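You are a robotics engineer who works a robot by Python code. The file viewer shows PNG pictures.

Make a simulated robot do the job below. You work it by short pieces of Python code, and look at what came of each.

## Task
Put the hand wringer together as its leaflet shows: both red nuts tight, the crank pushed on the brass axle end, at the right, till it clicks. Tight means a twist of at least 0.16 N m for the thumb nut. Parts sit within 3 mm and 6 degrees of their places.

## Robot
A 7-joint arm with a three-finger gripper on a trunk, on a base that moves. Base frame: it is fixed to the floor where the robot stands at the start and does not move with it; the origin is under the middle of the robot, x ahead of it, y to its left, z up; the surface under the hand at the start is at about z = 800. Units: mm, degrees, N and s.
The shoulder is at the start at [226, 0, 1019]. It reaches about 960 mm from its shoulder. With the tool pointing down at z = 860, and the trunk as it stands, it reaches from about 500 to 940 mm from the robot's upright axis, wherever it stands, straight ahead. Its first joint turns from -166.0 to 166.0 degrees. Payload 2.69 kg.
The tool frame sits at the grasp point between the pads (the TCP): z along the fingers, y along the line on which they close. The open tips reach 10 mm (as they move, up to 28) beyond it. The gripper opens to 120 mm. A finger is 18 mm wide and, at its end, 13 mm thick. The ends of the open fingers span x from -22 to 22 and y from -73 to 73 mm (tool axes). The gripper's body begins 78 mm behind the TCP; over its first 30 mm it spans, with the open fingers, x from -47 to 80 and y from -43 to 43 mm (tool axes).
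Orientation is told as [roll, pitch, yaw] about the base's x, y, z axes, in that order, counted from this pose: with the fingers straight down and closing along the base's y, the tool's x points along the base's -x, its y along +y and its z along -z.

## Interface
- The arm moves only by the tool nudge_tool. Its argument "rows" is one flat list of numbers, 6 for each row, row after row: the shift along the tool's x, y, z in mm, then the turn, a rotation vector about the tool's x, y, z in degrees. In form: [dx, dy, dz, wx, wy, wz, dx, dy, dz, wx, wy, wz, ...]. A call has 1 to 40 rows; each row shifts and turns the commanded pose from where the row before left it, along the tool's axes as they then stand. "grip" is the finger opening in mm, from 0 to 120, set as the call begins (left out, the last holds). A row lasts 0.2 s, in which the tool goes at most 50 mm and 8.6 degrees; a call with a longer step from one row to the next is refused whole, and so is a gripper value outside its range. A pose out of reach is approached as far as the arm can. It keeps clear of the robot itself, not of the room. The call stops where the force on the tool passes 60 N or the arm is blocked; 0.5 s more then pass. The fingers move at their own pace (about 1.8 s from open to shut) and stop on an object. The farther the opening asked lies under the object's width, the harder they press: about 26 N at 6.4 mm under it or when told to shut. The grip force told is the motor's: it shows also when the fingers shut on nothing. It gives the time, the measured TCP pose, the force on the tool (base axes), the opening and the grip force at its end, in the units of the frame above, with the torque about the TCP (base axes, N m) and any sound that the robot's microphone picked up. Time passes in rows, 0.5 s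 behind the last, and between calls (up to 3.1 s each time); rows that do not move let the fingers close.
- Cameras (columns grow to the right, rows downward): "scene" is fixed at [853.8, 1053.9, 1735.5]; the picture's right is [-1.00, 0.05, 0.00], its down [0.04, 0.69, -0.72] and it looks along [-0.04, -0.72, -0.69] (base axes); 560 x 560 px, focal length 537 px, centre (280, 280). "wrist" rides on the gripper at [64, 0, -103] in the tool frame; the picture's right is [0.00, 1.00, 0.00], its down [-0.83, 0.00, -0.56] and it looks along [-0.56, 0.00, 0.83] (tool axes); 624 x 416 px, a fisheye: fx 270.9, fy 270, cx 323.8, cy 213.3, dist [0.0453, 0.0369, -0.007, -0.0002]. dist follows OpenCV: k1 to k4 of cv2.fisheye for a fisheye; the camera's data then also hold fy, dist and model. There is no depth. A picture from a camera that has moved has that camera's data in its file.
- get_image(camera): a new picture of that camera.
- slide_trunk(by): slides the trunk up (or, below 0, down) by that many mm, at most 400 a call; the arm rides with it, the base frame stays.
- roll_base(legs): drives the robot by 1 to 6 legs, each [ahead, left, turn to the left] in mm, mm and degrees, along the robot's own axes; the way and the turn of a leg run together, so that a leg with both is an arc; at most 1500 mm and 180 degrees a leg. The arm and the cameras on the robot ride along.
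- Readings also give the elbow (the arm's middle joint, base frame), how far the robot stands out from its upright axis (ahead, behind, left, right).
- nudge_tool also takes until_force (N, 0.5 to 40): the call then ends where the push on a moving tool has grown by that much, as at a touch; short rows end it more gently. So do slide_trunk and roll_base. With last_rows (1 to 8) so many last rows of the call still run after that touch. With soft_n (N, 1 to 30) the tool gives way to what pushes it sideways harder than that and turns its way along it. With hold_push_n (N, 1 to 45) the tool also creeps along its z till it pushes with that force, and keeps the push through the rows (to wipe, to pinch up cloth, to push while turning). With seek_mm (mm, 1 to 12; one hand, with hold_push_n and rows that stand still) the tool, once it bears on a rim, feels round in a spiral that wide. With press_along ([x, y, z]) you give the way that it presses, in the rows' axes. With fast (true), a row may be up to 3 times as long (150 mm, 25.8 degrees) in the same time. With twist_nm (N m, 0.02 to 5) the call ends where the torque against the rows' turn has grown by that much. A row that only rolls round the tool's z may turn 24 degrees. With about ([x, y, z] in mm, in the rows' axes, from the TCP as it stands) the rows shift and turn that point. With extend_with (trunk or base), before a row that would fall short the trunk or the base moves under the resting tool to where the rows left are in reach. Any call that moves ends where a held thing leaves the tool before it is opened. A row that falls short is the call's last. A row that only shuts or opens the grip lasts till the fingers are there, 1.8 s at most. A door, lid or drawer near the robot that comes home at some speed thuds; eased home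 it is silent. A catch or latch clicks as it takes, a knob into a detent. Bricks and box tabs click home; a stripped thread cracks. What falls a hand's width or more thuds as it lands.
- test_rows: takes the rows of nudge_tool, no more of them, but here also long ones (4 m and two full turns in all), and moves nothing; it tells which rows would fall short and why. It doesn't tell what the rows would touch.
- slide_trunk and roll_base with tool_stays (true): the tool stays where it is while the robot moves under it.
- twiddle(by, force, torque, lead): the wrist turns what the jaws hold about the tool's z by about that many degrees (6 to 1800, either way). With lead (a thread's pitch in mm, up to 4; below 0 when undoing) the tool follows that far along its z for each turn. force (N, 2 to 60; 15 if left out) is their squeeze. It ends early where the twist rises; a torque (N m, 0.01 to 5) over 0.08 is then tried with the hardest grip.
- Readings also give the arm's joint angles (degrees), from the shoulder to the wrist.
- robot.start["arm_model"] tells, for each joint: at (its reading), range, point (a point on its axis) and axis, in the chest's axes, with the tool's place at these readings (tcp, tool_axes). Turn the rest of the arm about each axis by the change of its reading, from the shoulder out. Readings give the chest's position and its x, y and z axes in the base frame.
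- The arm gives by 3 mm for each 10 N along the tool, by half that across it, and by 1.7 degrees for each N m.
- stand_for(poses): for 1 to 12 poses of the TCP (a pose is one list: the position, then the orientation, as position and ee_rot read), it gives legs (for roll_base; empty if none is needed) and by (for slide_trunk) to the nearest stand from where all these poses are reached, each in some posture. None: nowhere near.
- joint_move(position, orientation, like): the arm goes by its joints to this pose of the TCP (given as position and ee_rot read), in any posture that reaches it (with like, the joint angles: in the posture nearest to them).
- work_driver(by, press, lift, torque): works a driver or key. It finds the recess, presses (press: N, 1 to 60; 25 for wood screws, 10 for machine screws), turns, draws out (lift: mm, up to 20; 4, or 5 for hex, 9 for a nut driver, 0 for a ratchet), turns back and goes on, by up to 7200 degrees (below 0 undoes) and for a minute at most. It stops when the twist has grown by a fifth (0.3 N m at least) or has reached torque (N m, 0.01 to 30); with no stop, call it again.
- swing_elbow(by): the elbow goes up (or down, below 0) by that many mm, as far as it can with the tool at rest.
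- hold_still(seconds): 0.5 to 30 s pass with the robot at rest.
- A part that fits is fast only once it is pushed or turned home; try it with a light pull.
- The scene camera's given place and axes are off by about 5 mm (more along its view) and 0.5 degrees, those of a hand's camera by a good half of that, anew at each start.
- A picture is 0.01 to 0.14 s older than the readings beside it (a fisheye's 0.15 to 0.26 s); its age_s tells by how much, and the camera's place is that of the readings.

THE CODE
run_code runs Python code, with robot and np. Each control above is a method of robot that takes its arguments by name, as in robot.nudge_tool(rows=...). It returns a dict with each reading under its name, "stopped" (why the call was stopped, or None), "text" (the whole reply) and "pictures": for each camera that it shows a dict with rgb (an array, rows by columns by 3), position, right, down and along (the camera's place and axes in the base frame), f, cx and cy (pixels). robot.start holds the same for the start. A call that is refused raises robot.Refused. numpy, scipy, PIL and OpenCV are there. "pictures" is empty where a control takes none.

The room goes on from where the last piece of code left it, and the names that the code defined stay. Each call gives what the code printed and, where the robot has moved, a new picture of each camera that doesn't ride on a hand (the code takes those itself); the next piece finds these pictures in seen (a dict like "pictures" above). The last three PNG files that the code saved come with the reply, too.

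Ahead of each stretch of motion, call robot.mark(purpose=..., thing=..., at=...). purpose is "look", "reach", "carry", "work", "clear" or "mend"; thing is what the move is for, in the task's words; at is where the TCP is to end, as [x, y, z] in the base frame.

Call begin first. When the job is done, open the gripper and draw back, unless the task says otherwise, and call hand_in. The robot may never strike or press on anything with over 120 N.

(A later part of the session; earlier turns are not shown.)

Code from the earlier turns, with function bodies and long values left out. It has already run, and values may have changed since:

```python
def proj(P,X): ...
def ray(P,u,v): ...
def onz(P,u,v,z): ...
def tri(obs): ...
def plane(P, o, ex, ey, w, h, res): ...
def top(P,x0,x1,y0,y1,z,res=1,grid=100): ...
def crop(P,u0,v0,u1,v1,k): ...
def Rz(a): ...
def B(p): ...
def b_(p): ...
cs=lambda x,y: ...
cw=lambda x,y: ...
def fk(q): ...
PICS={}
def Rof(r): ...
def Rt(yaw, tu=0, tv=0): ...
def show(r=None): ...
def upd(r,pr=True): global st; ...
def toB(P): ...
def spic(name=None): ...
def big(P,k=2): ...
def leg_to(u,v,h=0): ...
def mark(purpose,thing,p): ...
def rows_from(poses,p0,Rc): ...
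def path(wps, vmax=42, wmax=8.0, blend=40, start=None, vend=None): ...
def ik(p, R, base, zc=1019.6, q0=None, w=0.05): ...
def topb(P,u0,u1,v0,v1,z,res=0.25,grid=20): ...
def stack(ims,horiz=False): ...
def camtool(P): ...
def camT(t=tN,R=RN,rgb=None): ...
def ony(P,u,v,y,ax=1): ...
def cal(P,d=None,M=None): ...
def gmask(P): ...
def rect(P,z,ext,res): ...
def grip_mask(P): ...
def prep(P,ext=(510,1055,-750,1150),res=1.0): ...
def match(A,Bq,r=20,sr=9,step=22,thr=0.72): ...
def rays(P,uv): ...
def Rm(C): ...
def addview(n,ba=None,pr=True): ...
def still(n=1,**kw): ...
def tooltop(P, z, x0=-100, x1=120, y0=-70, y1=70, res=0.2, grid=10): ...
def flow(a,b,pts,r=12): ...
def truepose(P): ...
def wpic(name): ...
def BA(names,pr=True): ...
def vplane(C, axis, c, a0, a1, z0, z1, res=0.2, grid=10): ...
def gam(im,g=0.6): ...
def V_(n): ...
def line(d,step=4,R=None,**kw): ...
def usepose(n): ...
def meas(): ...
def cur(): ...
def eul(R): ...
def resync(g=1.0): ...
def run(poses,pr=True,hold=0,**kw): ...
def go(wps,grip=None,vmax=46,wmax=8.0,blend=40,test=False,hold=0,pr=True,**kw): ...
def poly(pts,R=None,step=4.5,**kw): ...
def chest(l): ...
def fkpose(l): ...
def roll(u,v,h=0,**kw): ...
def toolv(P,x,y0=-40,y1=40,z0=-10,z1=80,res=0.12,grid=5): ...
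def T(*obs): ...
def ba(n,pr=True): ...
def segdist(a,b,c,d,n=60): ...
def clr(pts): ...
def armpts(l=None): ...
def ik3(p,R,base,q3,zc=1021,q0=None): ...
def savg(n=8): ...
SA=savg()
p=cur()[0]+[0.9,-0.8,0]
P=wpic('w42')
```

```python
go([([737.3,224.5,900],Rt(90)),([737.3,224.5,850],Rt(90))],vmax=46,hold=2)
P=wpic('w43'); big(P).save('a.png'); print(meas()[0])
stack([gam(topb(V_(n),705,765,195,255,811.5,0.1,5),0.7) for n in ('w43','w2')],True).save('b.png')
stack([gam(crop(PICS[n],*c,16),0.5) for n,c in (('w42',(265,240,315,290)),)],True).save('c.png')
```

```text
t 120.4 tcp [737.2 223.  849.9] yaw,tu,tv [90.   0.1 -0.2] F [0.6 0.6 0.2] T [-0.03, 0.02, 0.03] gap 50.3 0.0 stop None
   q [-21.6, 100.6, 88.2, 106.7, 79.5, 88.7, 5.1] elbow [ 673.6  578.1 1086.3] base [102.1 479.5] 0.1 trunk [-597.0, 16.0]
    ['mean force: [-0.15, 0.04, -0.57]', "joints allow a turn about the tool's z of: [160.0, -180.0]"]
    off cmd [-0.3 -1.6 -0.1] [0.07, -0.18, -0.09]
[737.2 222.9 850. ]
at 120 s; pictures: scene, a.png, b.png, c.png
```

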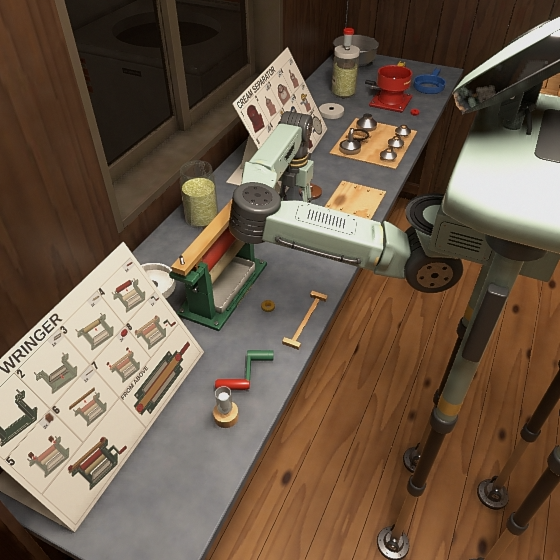

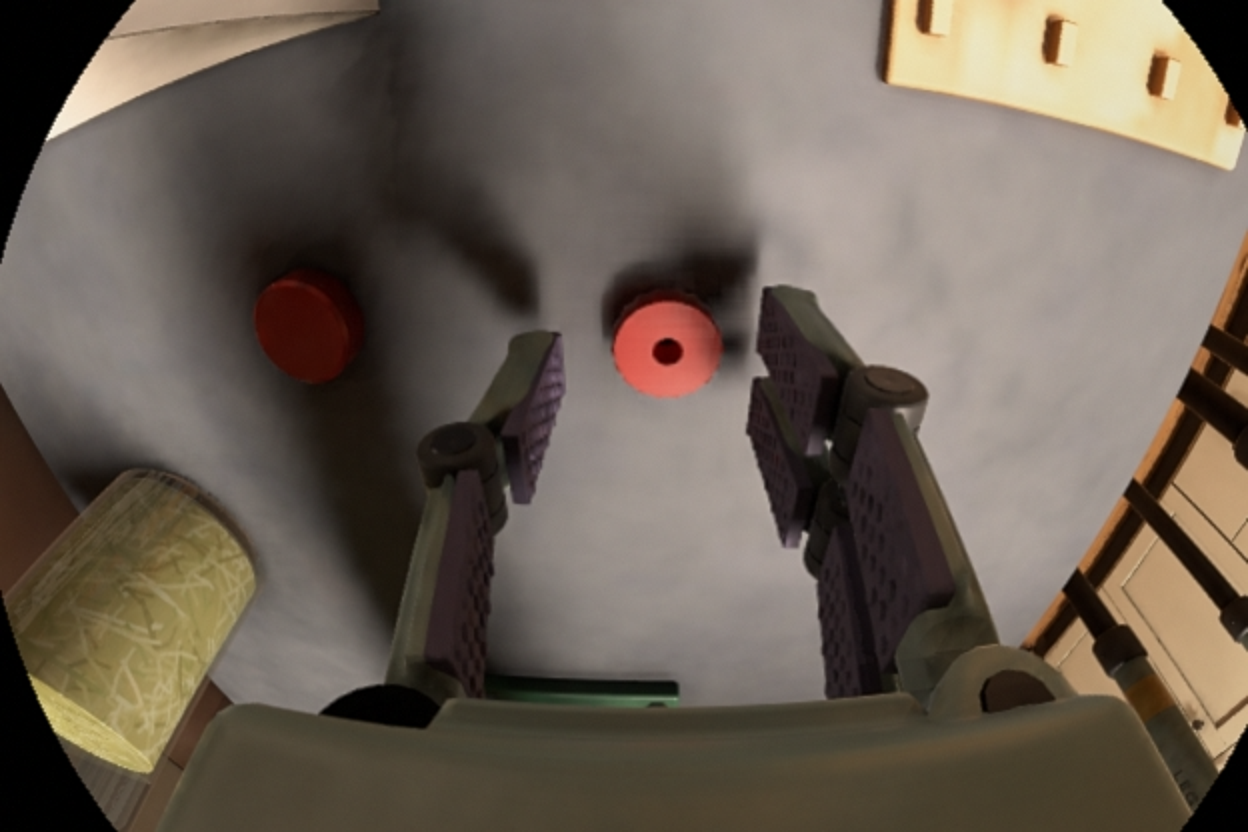

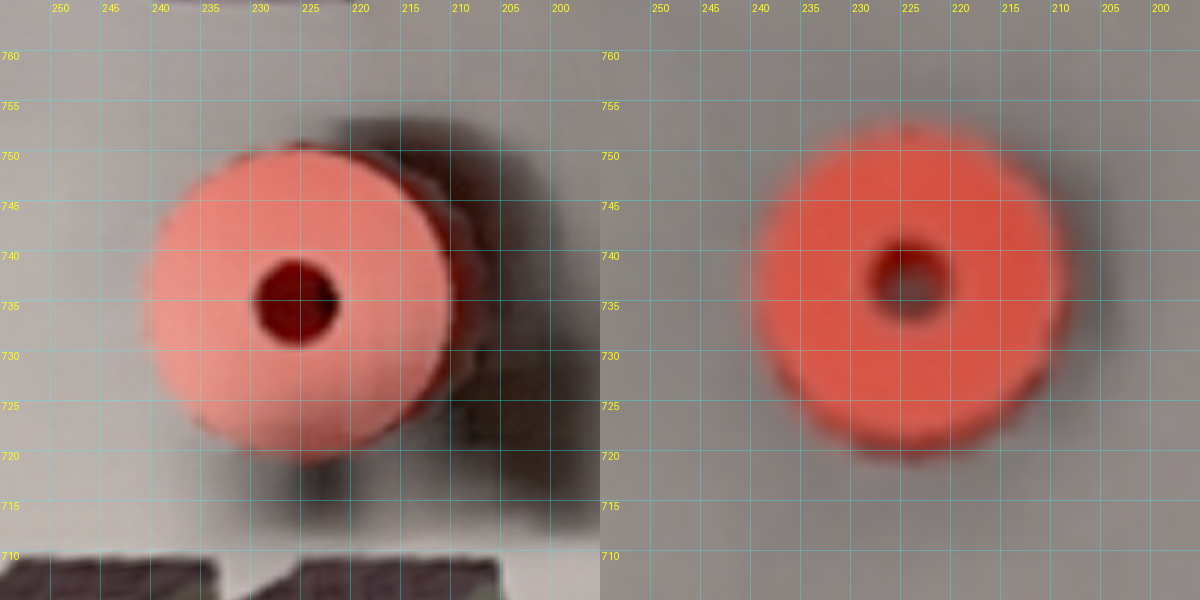

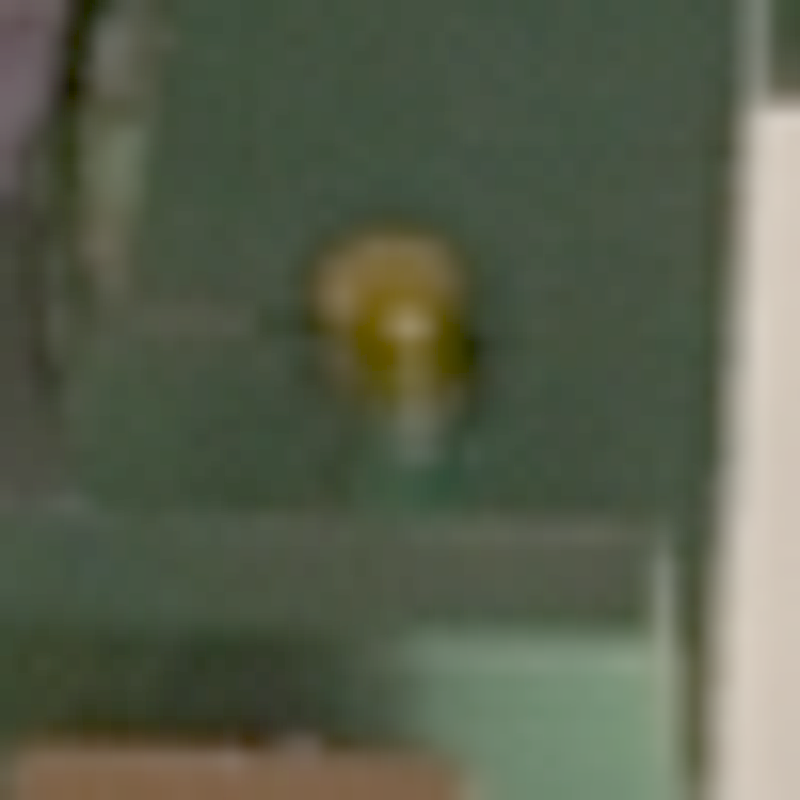

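```python
p=cur()[0]+[-2.4,2.3,0]
go([((p[0],p[1],832),Rt(90))],vmax=12)
still(1,grip=20)
P=wpic('w44'); print(meas()[0]); big(P).save('a.png')
gam(stack([tooltop(P,z,-25,25,-25,25,0.08,5) for z in (20,)],True),0.7).save('b.png')
```

```text
t 121.4 tcp [737.5 225.2 832.4] yaw,tu,tv [90.   0.1 -0.2] F [-0.  -0.1  1.1] T [-0.02, -0.03, 0.01] gap 50.3 0.0 stop None
   q [-21.9, 99.5, 89.9, 107.7, 81.1, 87.3, 4.7] elbow [ 672.4  580.4 1079.1] base [102.2 479.6] 0.1 trunk [-597.0, 16.0]
    ["joints allow a turn about the tool's z of: [160.0, -180.0]"]
    off cmd [ 1.5 -1.3  0.1] [0.1, -0.19, -0.11]
t 122.4 tcp [737.3 225.  832.1] yaw,tu,tv [90.   0.1 -0.2] F [-0.9  0.2 -0.6] T [0.01, -0.02, 0.01] gap 31.2 25.5 stop None
   q [-21.9, 99.5, 89.9, 107.7, 81.1, 87.3, 4.6] elbow [ 672.4  580.4 1079.1] base [102.2 479.6] 0.1 trunk [-597.0, 16.0]
    ['mean force: [-0.21, 0.05, 0.03]', "joints allow a turn about the tool's z of: [160.0, -180.0]"]
[736.1 224.9 832.4]
at 122 s; pictures: scene, a.png, b.png
```

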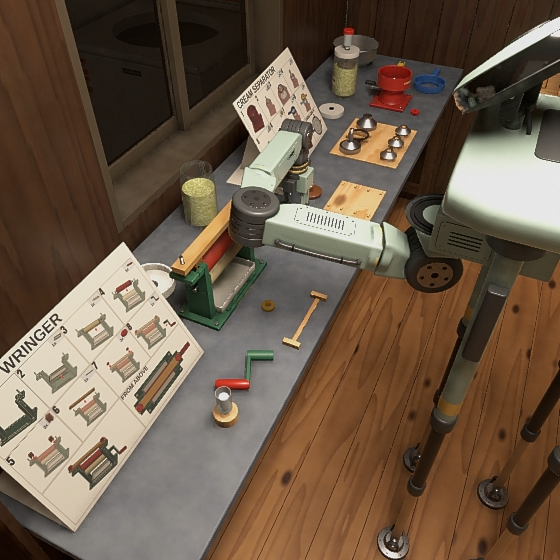

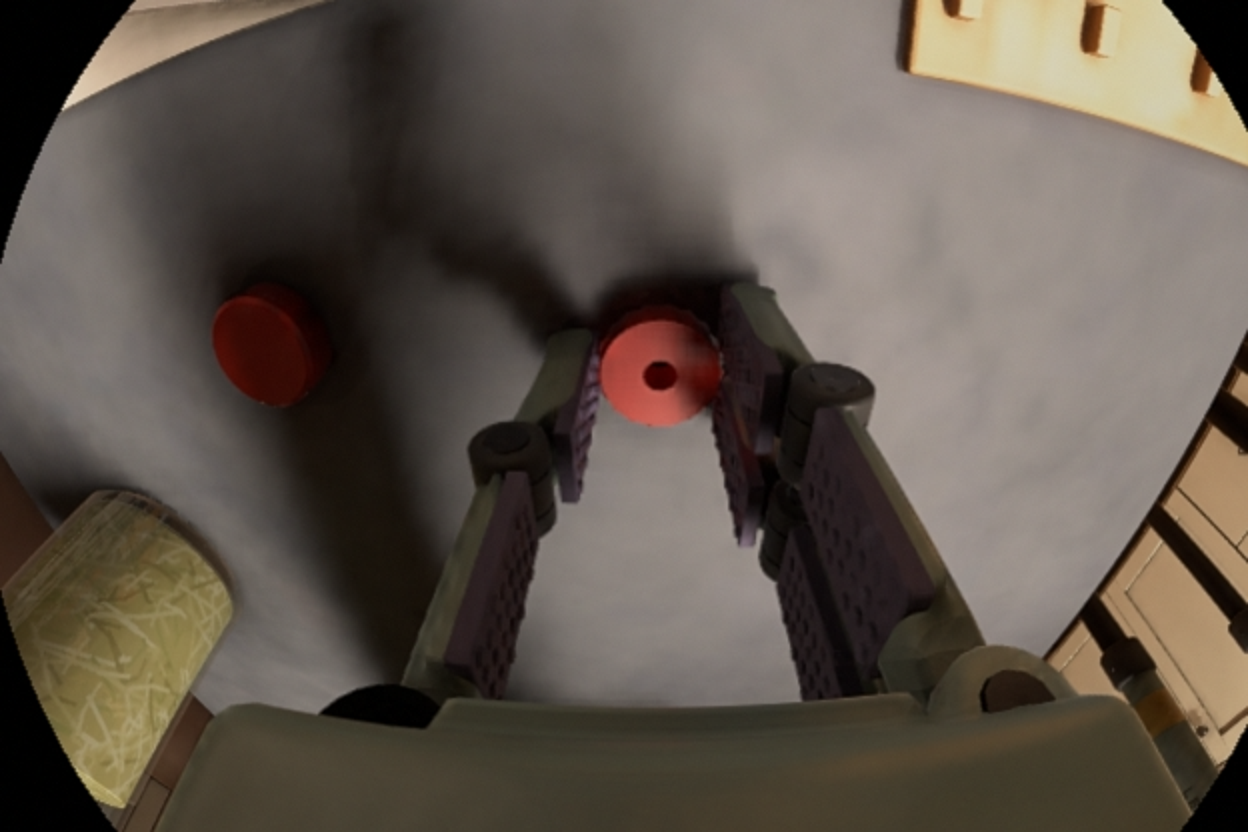

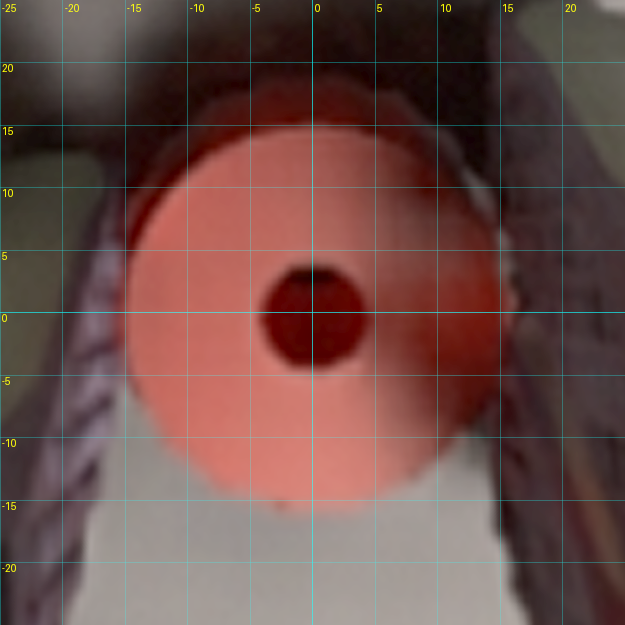

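```python
mark('carry','near red nut',[782.5,689,1050])
go([([730,228,930],Rt(100)),([680,380,1075],Rt(130)),([740,680,1095],Rt(172)),([782.5,689,1088],Rt(180))],vmax=46,blend=45,hold=2)
P=wpic('w45'); big(P).save('a.png'); ba('w45')
stack([gam(topb(V_('w45'),750,815,660,720,z,0.1,5),0.7) for z in (1019.5,1001.5)],True).save('b.png')
```

```text
t 126.1 tcp [ 780.6  689.1 1088.8] yaw,tu,tv [179.9  -0.   -0.1] F [-0.5 -0.4 -1. ] T [0.02, -0.02, 0.01] gap 31.2 25.1 stop None
   q [-72.2, 115.0, 69.9, 83.9, 65.5, 110.7, -20.7] elbow [ 458.6  775.1 1183.1] base [102.1 479.5] 0.1 trunk [-597.0, 16.0]
    ['mean force: [1.0, 0.01, -0.62]', "joints allow a turn about the tool's z of: [190.0, -30.0]"]
    off cmd [-2.2  0.2  0.7] [-0.03, -0.08, -0.04]
matches 164
pose [ 780.6  689.  1090. ] [-179.82, -0.09, -0.08] vs read [-0.2  0.   0.4] mount [  64.8   -3.5 -101.2] z 797.6
at 126 s; pictures: scene, a.png, b.png
```

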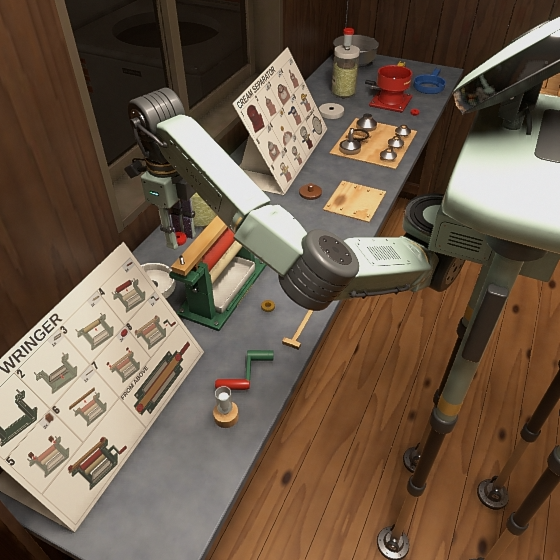

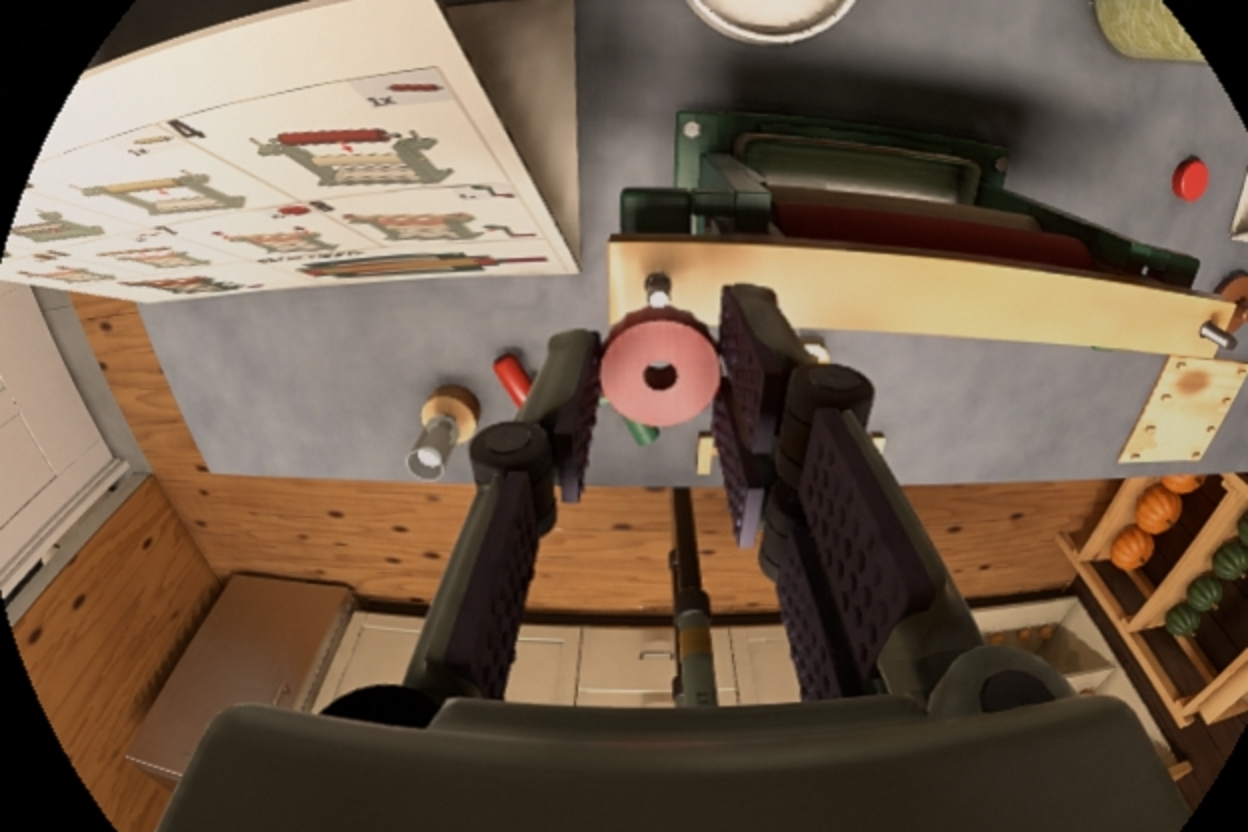

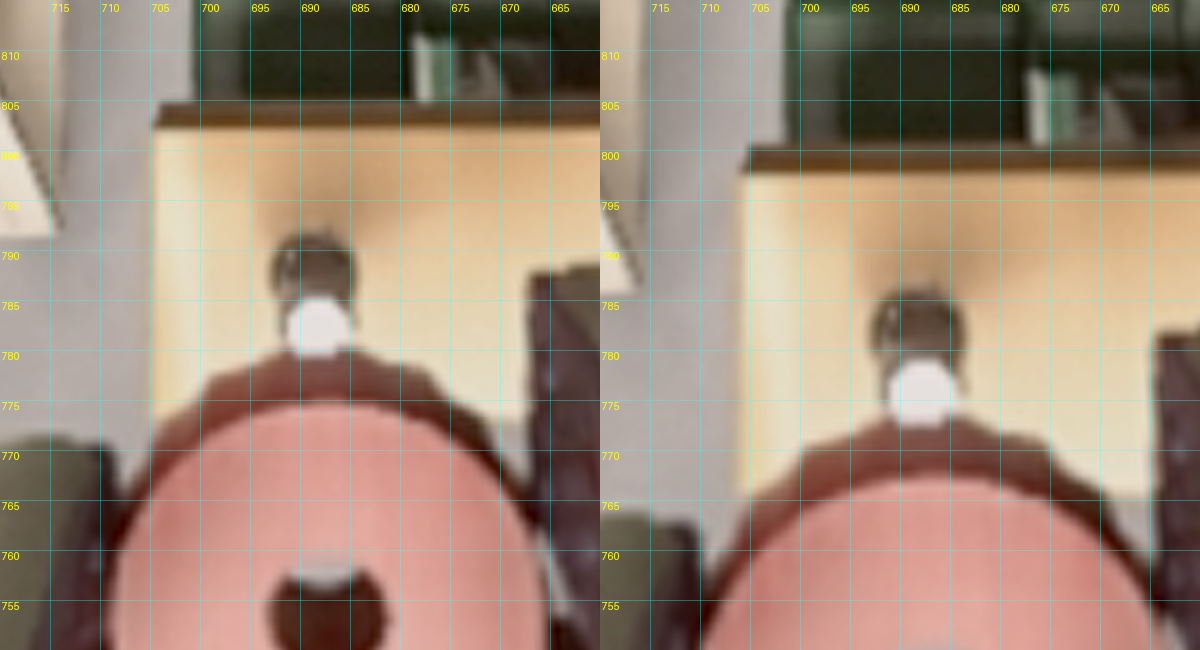

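```python
p=cur()[0]+[1.9,-0.5,0]; print(p)
go([((p[0],p[1],1060),Rt(180))],vmax=16,hold=1)
P=wpic('w46'); print(meas()[0]); stack([gam(topb(V_(n),750,815,660,720,1001.5,0.1,5),0.7) for n in ('w45','w46')],True).save('b.png')
```

```text
[ 783.8  688.5 1088.2]
t 127.2 tcp [ 782.2  687.5 1061.6] yaw,tu,tv [179.8  -0.1  -0.1] F [-0.4  0.3 -0.2] T [-0.01, -0.02, -0.01] gap 31.2 25.3 stop None
   q [-73.0, 112.8, 71.2, 87.4, 66.8, 108.1, -21.9] elbow [ 455.3  782.5 1166.4] base [102.2 479.6] 0.1 trunk [-597.0, 16.0]
    ["joints allow a turn about the tool's z of: [190.0, -40.0]"]
    off cmd [-1.7 -0.9  1.1] [-0.1, -0.15, -0.12]
[ 782.7  687.1 1061.1]
at 127 s; pictures: scene, b.png
```

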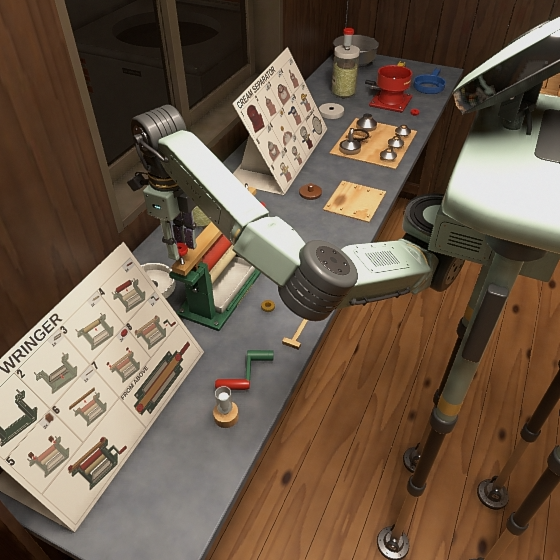

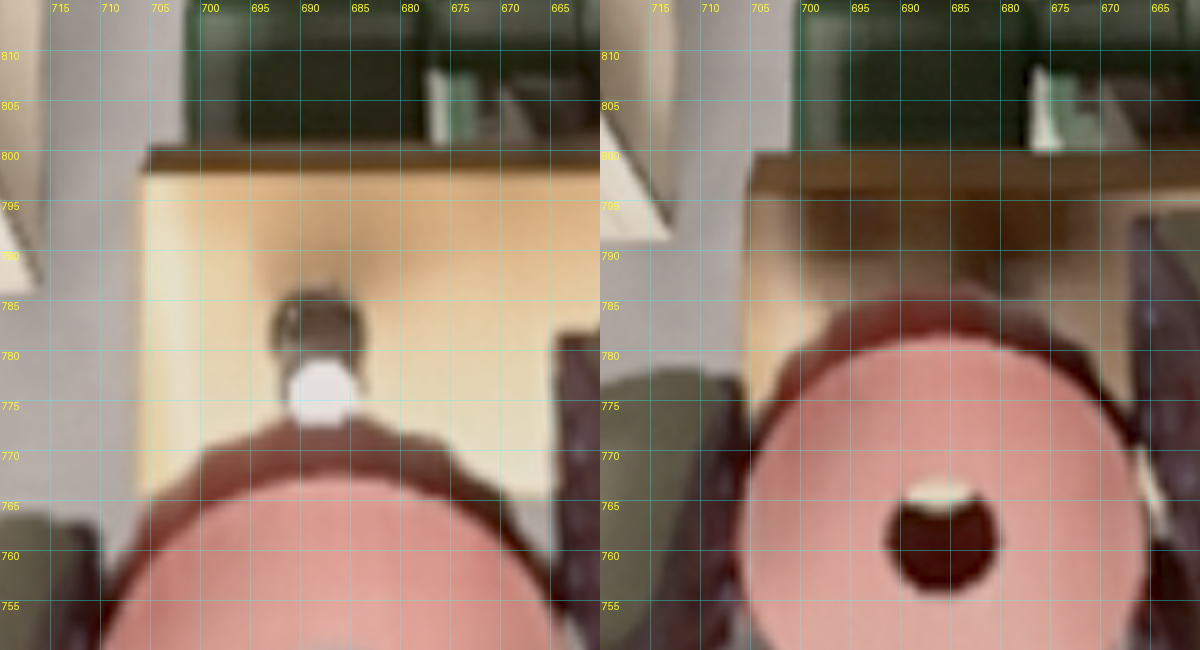

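```python
p=cur()[0]+[-1.0,0.7,0]
poly([(p[0],p[1],1058),(p[0],p[1],1040)],step=2,until_force=4,soft_n=2)
P=wpic('w47'); print(meas()[0]); stack([gam(topb(V_(n),750,815,660,720,1001.5,0.1,5),0.7) for n in ('w45','w47')],True).save('b.png')
gam(tooltop(P,20,-25,35,-25,25,0.08,5),0.7).save('c.png')
```

```text
t 129.7 tcp [ 782.5  689.1 1040.8] yaw,tu,tv [179.8  -0.1  -0.1] F [ 0.8 -0.5  0.5] T [-0.04, 0.03, 0.0] gap 31.2 25.5 stop None
   q [-73.8, 111.3, 72.2, 89.9, 67.7, 106.5, -22.5] elbow [ 455.3  788.9 1161.5] base [102.1 479.5] 0.1 trunk [-597.0, 16.0]
    ["joints allow a turn about the tool's z of: [190.0, -50.0]"]
[ 782.3  688.3 1040.6]
at 130 s; pictures: scene, b.png, c.png
```

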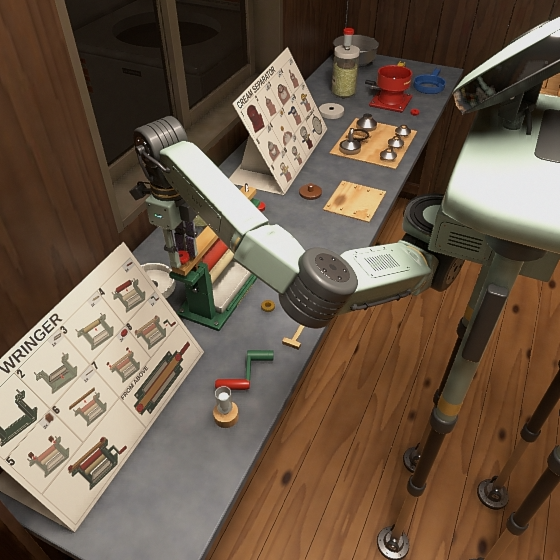

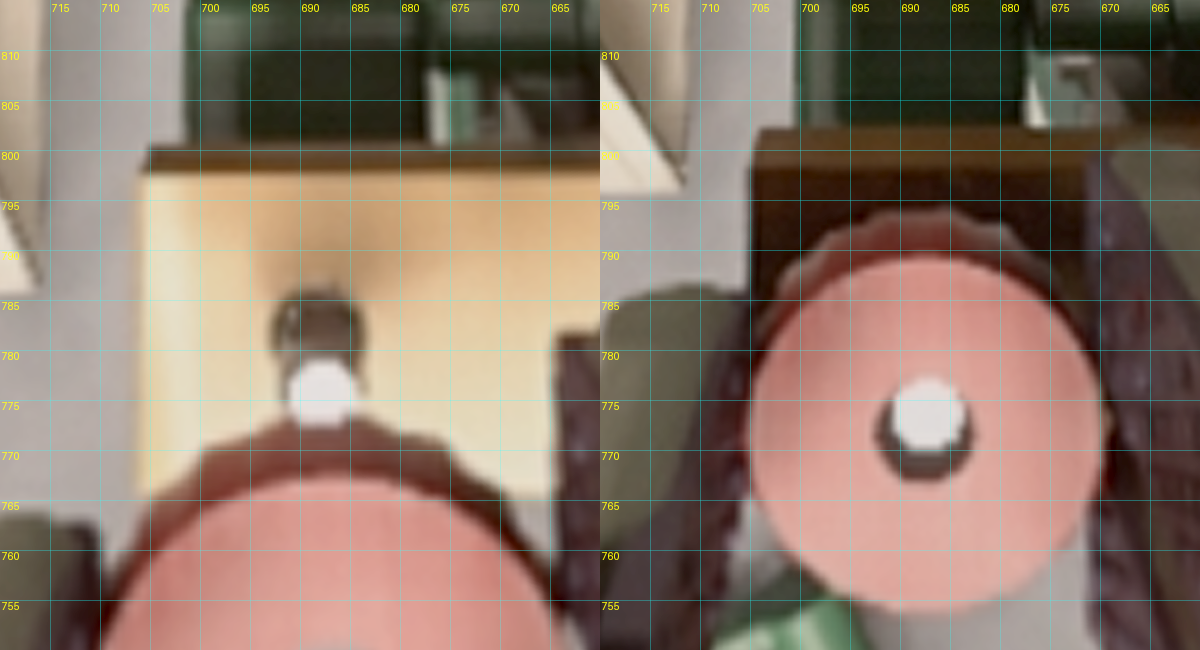

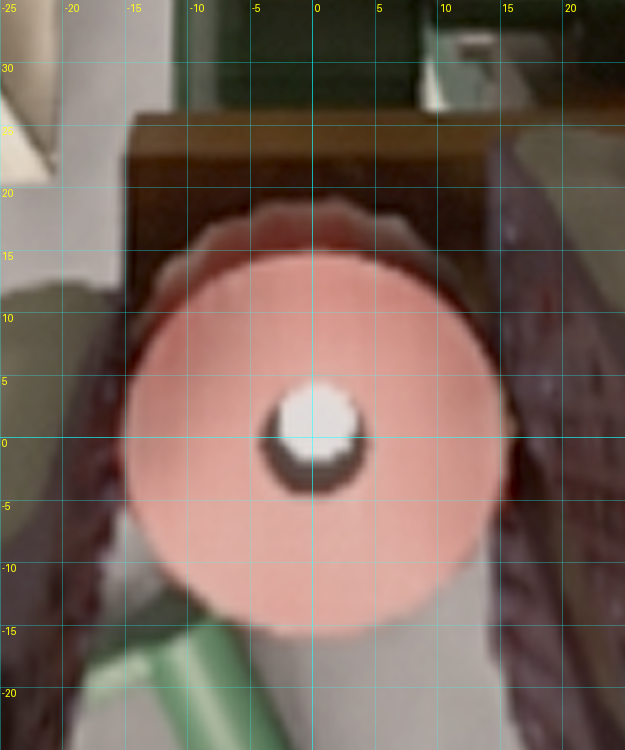

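```python
mark('work','near red nut',[782.3,688.5,1036])
line=lambda dz,**kw: poly([cur()[0]+[0,0,dz]],**kw)
line(-5,step=1,until_force=4)
P=wpic('w48'); print(meas()[0]); gam(stack([tooltop(PICS[n],20,-25,35,-25,25,0.08,5) for n in ('w47','w48')],True),0.7).save('c.png')
```

```text
t 130.8 tcp [ 782.4  689.  1040.8] yaw,tu,tv [179.8  -0.1  -0.1] F [ 0.7 -0.4  0.9] T [0.02, 0.0, 0.0] gap 31.2 25.3 stop stopped in row 3: the force on the tool changed by as much as was asked; the commanded pose now lies on the row's line, as far along as the tool got
   q [-73.9, 111.3, 72.2, 89.9, 67.7, 106.5, -22.6] elbow [ 455.3  788.9 1161.5] base [102.1 479.5] 0.1 trunk [-597.0, 16.0]
    ["joints allow a turn about the tool's z of: [190.0, -50.0]", "stopped in row 3: the force on the tool changed by as much as was asked; the commanded pose now lies on the row's line, as far along as the tool got"]
[ 782.1  688.5 1040.6]
at 131 s; pictures: scene, c.png
```

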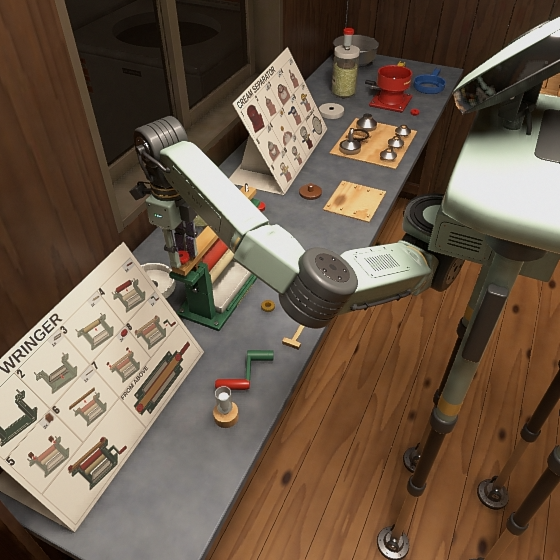

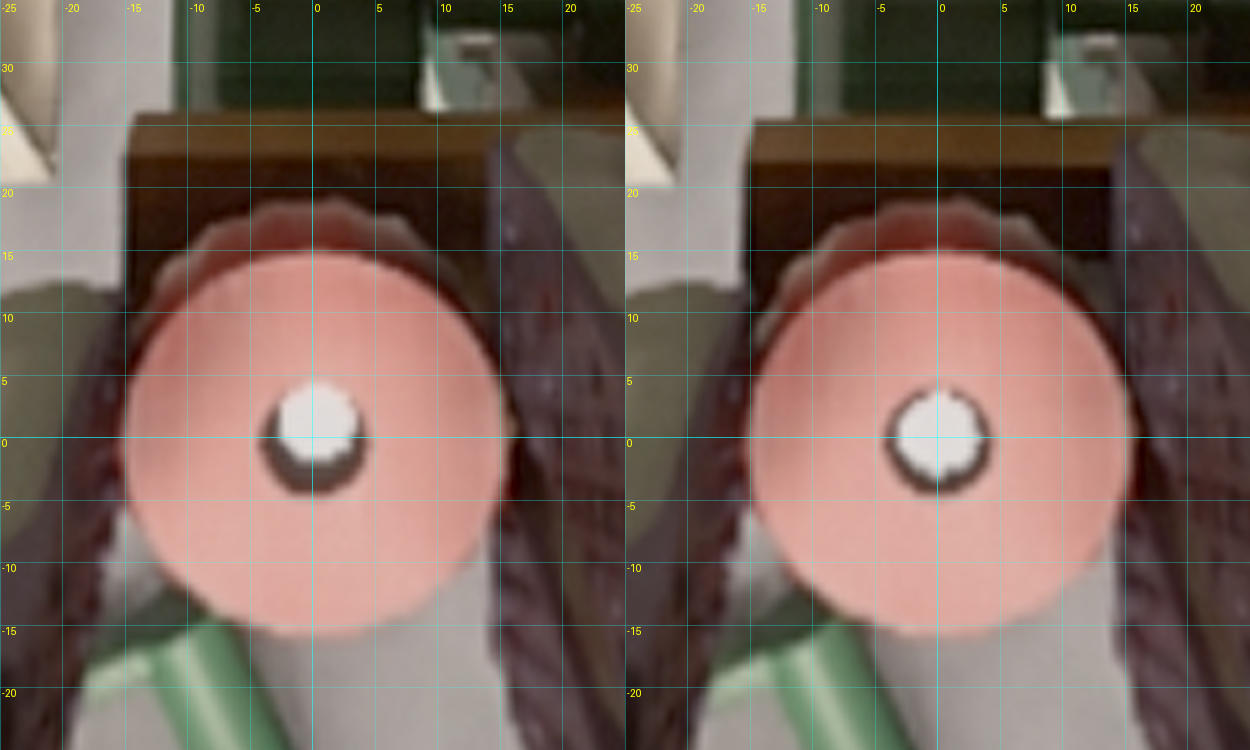

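```python
r=upd(robot.twiddle(by=720,force=15,torque=0.06,lead=1.25)); resync(1)
P=wpic('w49'); print(meas()[0],eul(meas()[1])); big(P).save('a.png'); gam(stack([tooltop(PICS[n],20,-25,35,-25,25,0.08,5) for n in ('w48','w49')],True),0.7).save('c.png')
crop(savg(),150,160,290,300,8).save('b.png')
```

```text
t 186.0 tcp [ 781.9  688.8 1037.1] yaw,tu,tv [-157.7    0.     0.7] F [-0.   0.4 -0.5] T [-0.02, 0.01, 0.0] gap 46.8 0.0 stop the twist at the wrist rose to the torque asked for
   q [-72.9, 110.1, 71.4, 89.4, 68.8, 108.2, -45.4] elbow [ 458.   791.9 1150.3] base [102.2 479.6] 0.1 trunk [-594.0, 19.0]
    ['mean force: [0.16, 0.05, -0.15]', 'fingers rolled: 564.0', 'strokes: 6', 'stopped: the twist at the wrist rose to the torque asked for']
[ 782.8  687.6 1037.7] [-157.61, 0.03, 0.64]
at 186 s; pictures: scene, a.png, c.png, b.png
```

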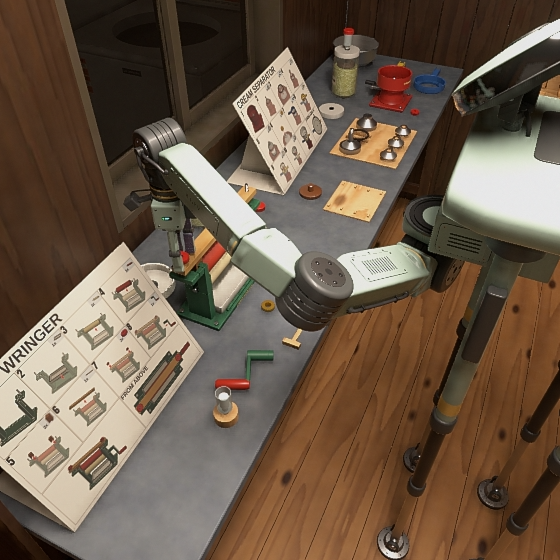

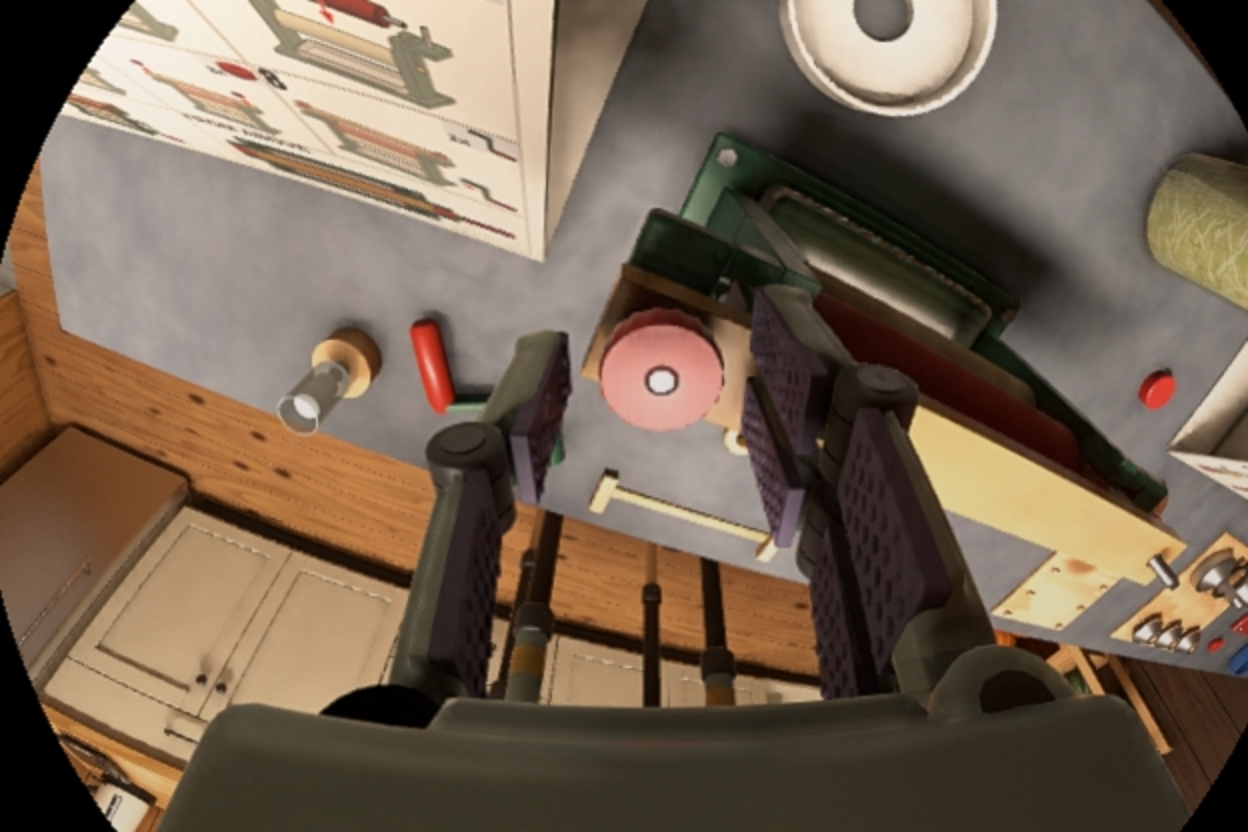

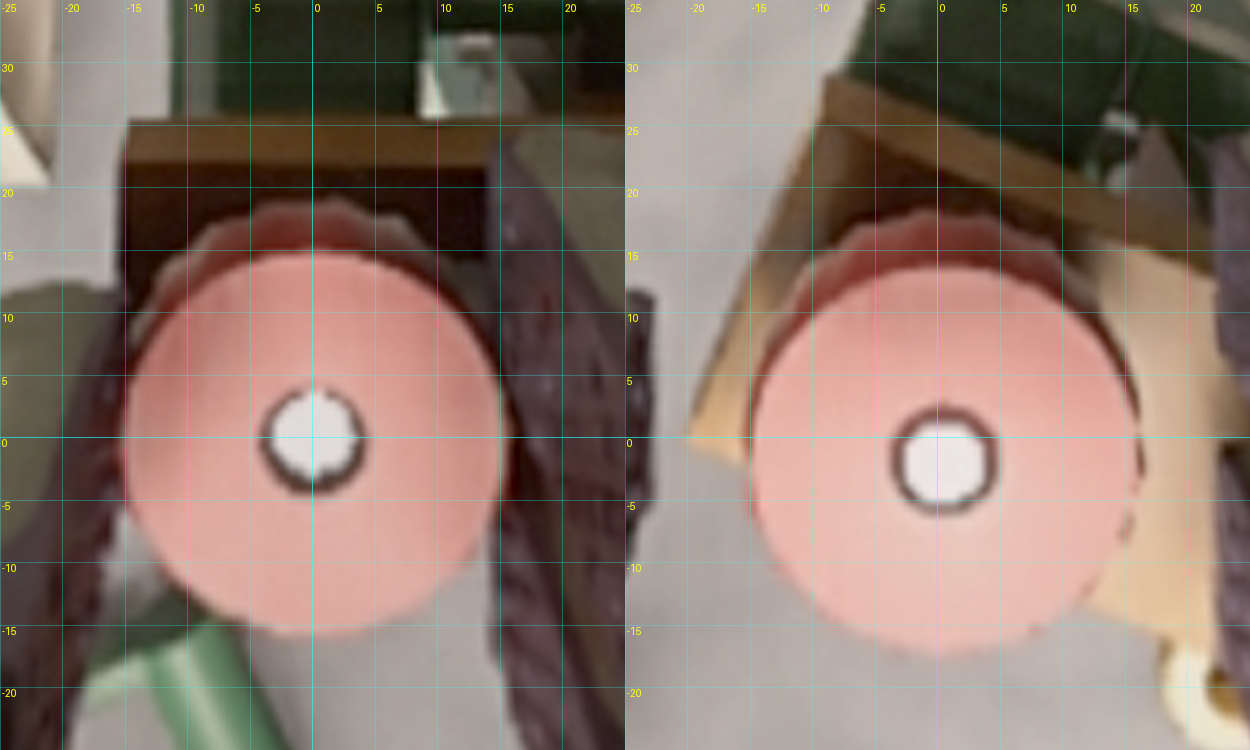

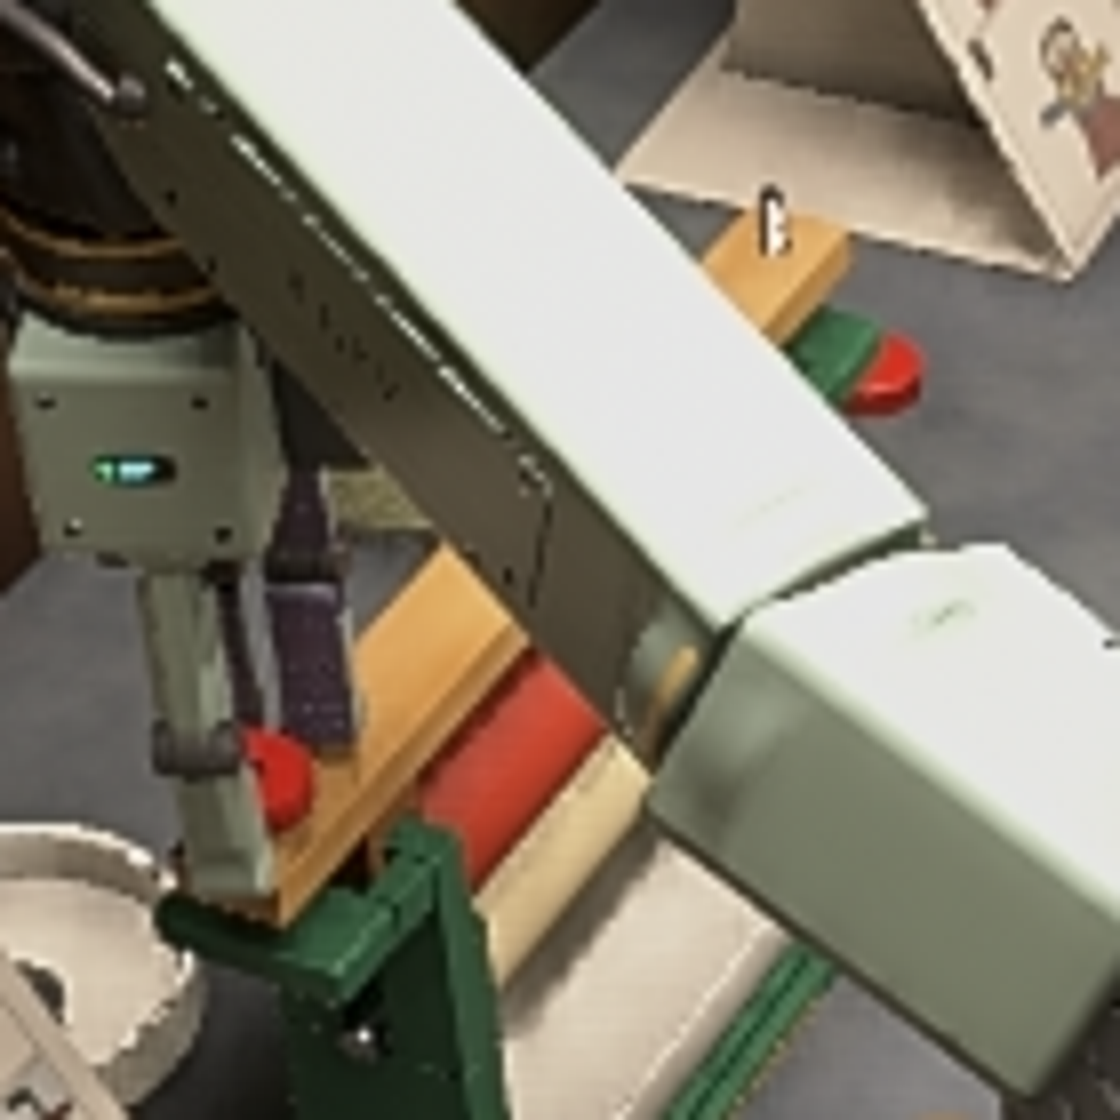

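```python
def spin(deg,dz=0,dxy=(0,0),level=False,rate=23.5,**kw):
    # deg>0: clockwise seen from above (about the tool's z)
    p,Rc=cur(); n=max(2,int(np.ceil(abs(deg)/rate))); y0=eul(Rc)[0]; poses=[]
    if level:
        Rl=Rt(y0-np.sign(deg)*3); p=p+[dxy[0],dxy[1],0]; poses.append((p,Rl)); Rc=Rl; deg-=np.sign(deg)*3
    for i in range(n):
        f=(i+1)/n; poses.append((p+Rc[:,2]*dz*f,Rc@Rz(deg*f)))
    return run(poses,**kw)
p,Rc=cur(); d=Rc@[-0.5,0.3,0]
spin(-113,dxy=d[:2],level=True,grip=42,hold=1)
P=wpic('w50'); print(meas()[0],eul(meas()[1])); gam(stack([tooltop(PICS[n],18.4,-25,35,-25,25,0.08,5) for n in ('w49','w50')],True),0.7).save('c.png')
```

```text
t 187.9 tcp [ 783.3  687.8 1036.6] yaw,tu,tv [-44.3   0.    0. ] F [-0.2 -0.2  0.7] T [0.01, -0.05, 0.02] gap 42.0 0.1 stop None
   q [-75.5, 117.7, 78.2, 89.8, 61.9, 100.6, -155.5] elbow [ 442.1  776.8 1191.3] base [102.2 479.6] 0.1 trunk [-594.0, 19.0]
    ["joints allow a turn about the tool's z of: [330.0, 0.0]"]
    off cmd [ 0.9  0.3 -0.8] [0.04, 0.02, 0.42]
[ 782.9  687.5 1037.1] [-44.19, 0.05, 0.03]
at 188 s; pictures: scene, c.png
```

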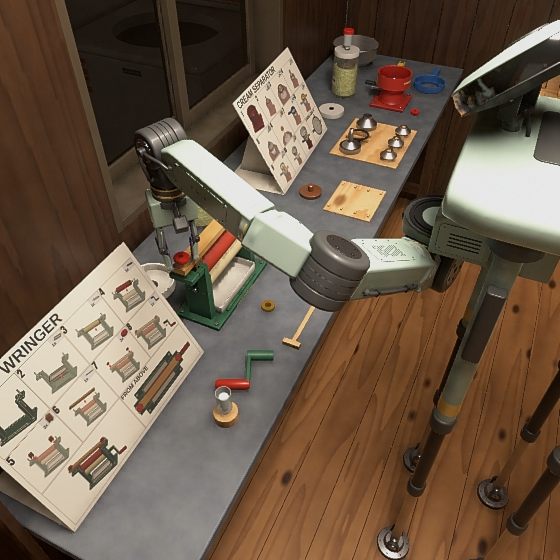

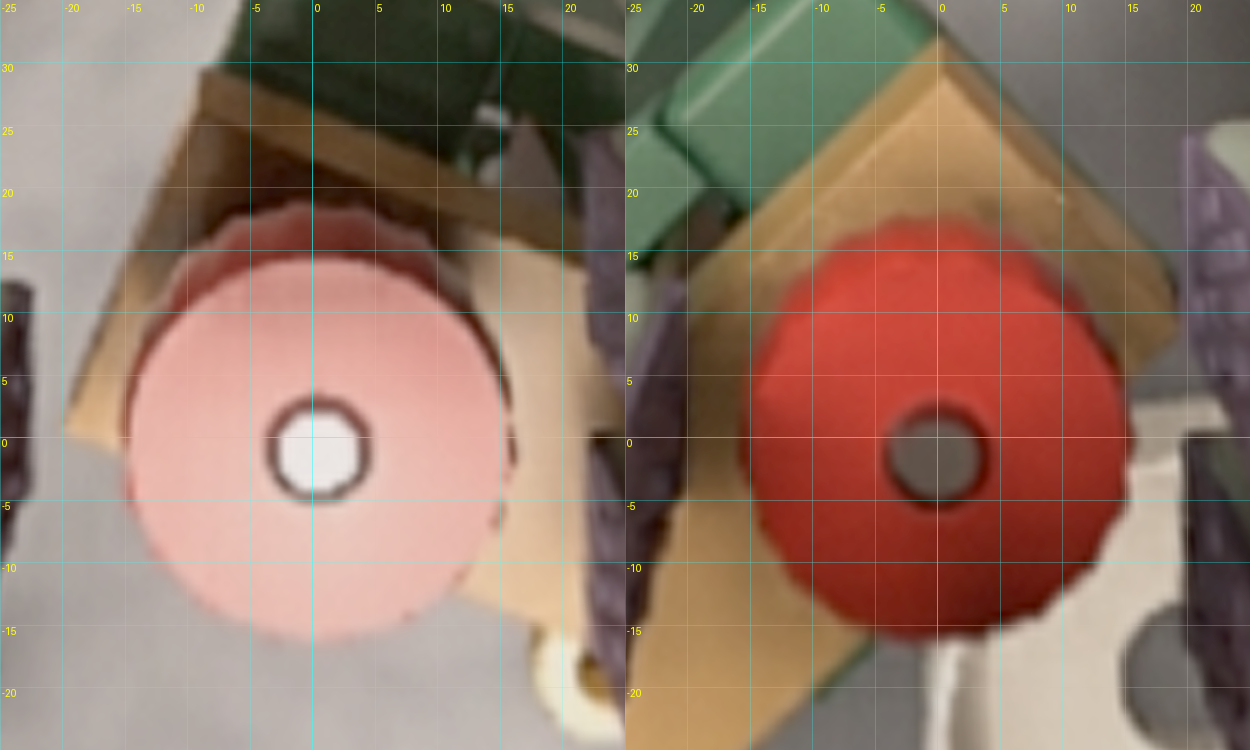

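```python
still(1,grip=22)
spin(312,dz=1.0,twist_nm=0.12,hold=1)
P=wpic('w51'); print(meas()[0],eul(meas()[1])); gam(stack([tooltop(PICS[n],17.5,-25,35,-25,25,0.08,5) for n in ('w50','w51')],True),0.7).save('c.png')
```

```text
t 188.6 tcp [ 783.   687.6 1036.9] yaw,tu,tv [-44.6  -0.    0.1] F [-0.4 -0.5 -0.1] T [-0.02, 0.02, -0.02] gap 31.0 21.3 stop None
   q [-75.5, 117.7, 78.1, 89.8, 61.9, 100.6, -155.3] elbow [ 442.1  776.8 1191.3] base [102.1 479.5] 0.1 trunk [-594.0, 19.0]
    ['mean force: [-0.37, 0.14, -0.01]', "joints allow a turn about the tool's z of: [330.0, 0.0]"]
t 192.0 tcp [ 782.5  688.  1037.1] yaw,tu,tv [ 3.2 -0.1 -0.5] F [5.  0.  2.3] T [-0.0, -0.01, 0.03] gap 31.0 21.0 stop None
   q [-72.9, 108.3, 69.4, 90.3, 70.6, 109.0, 152.9] elbow [ 457.8  792.7 1140.4] base [102.2 479.6] 0.1 trunk [-594.0, 19.0]
    ["joints allow a turn about the tool's z of: [20.0, -80.0]"]
    off cmd [0.  0.6 1. ] [-0.06, -0.48, -0.25]
[ 782.3  687.9 1037.2] [3.23, -0.06, -0.45]
at 192 s; pictures: scene, c.png
```

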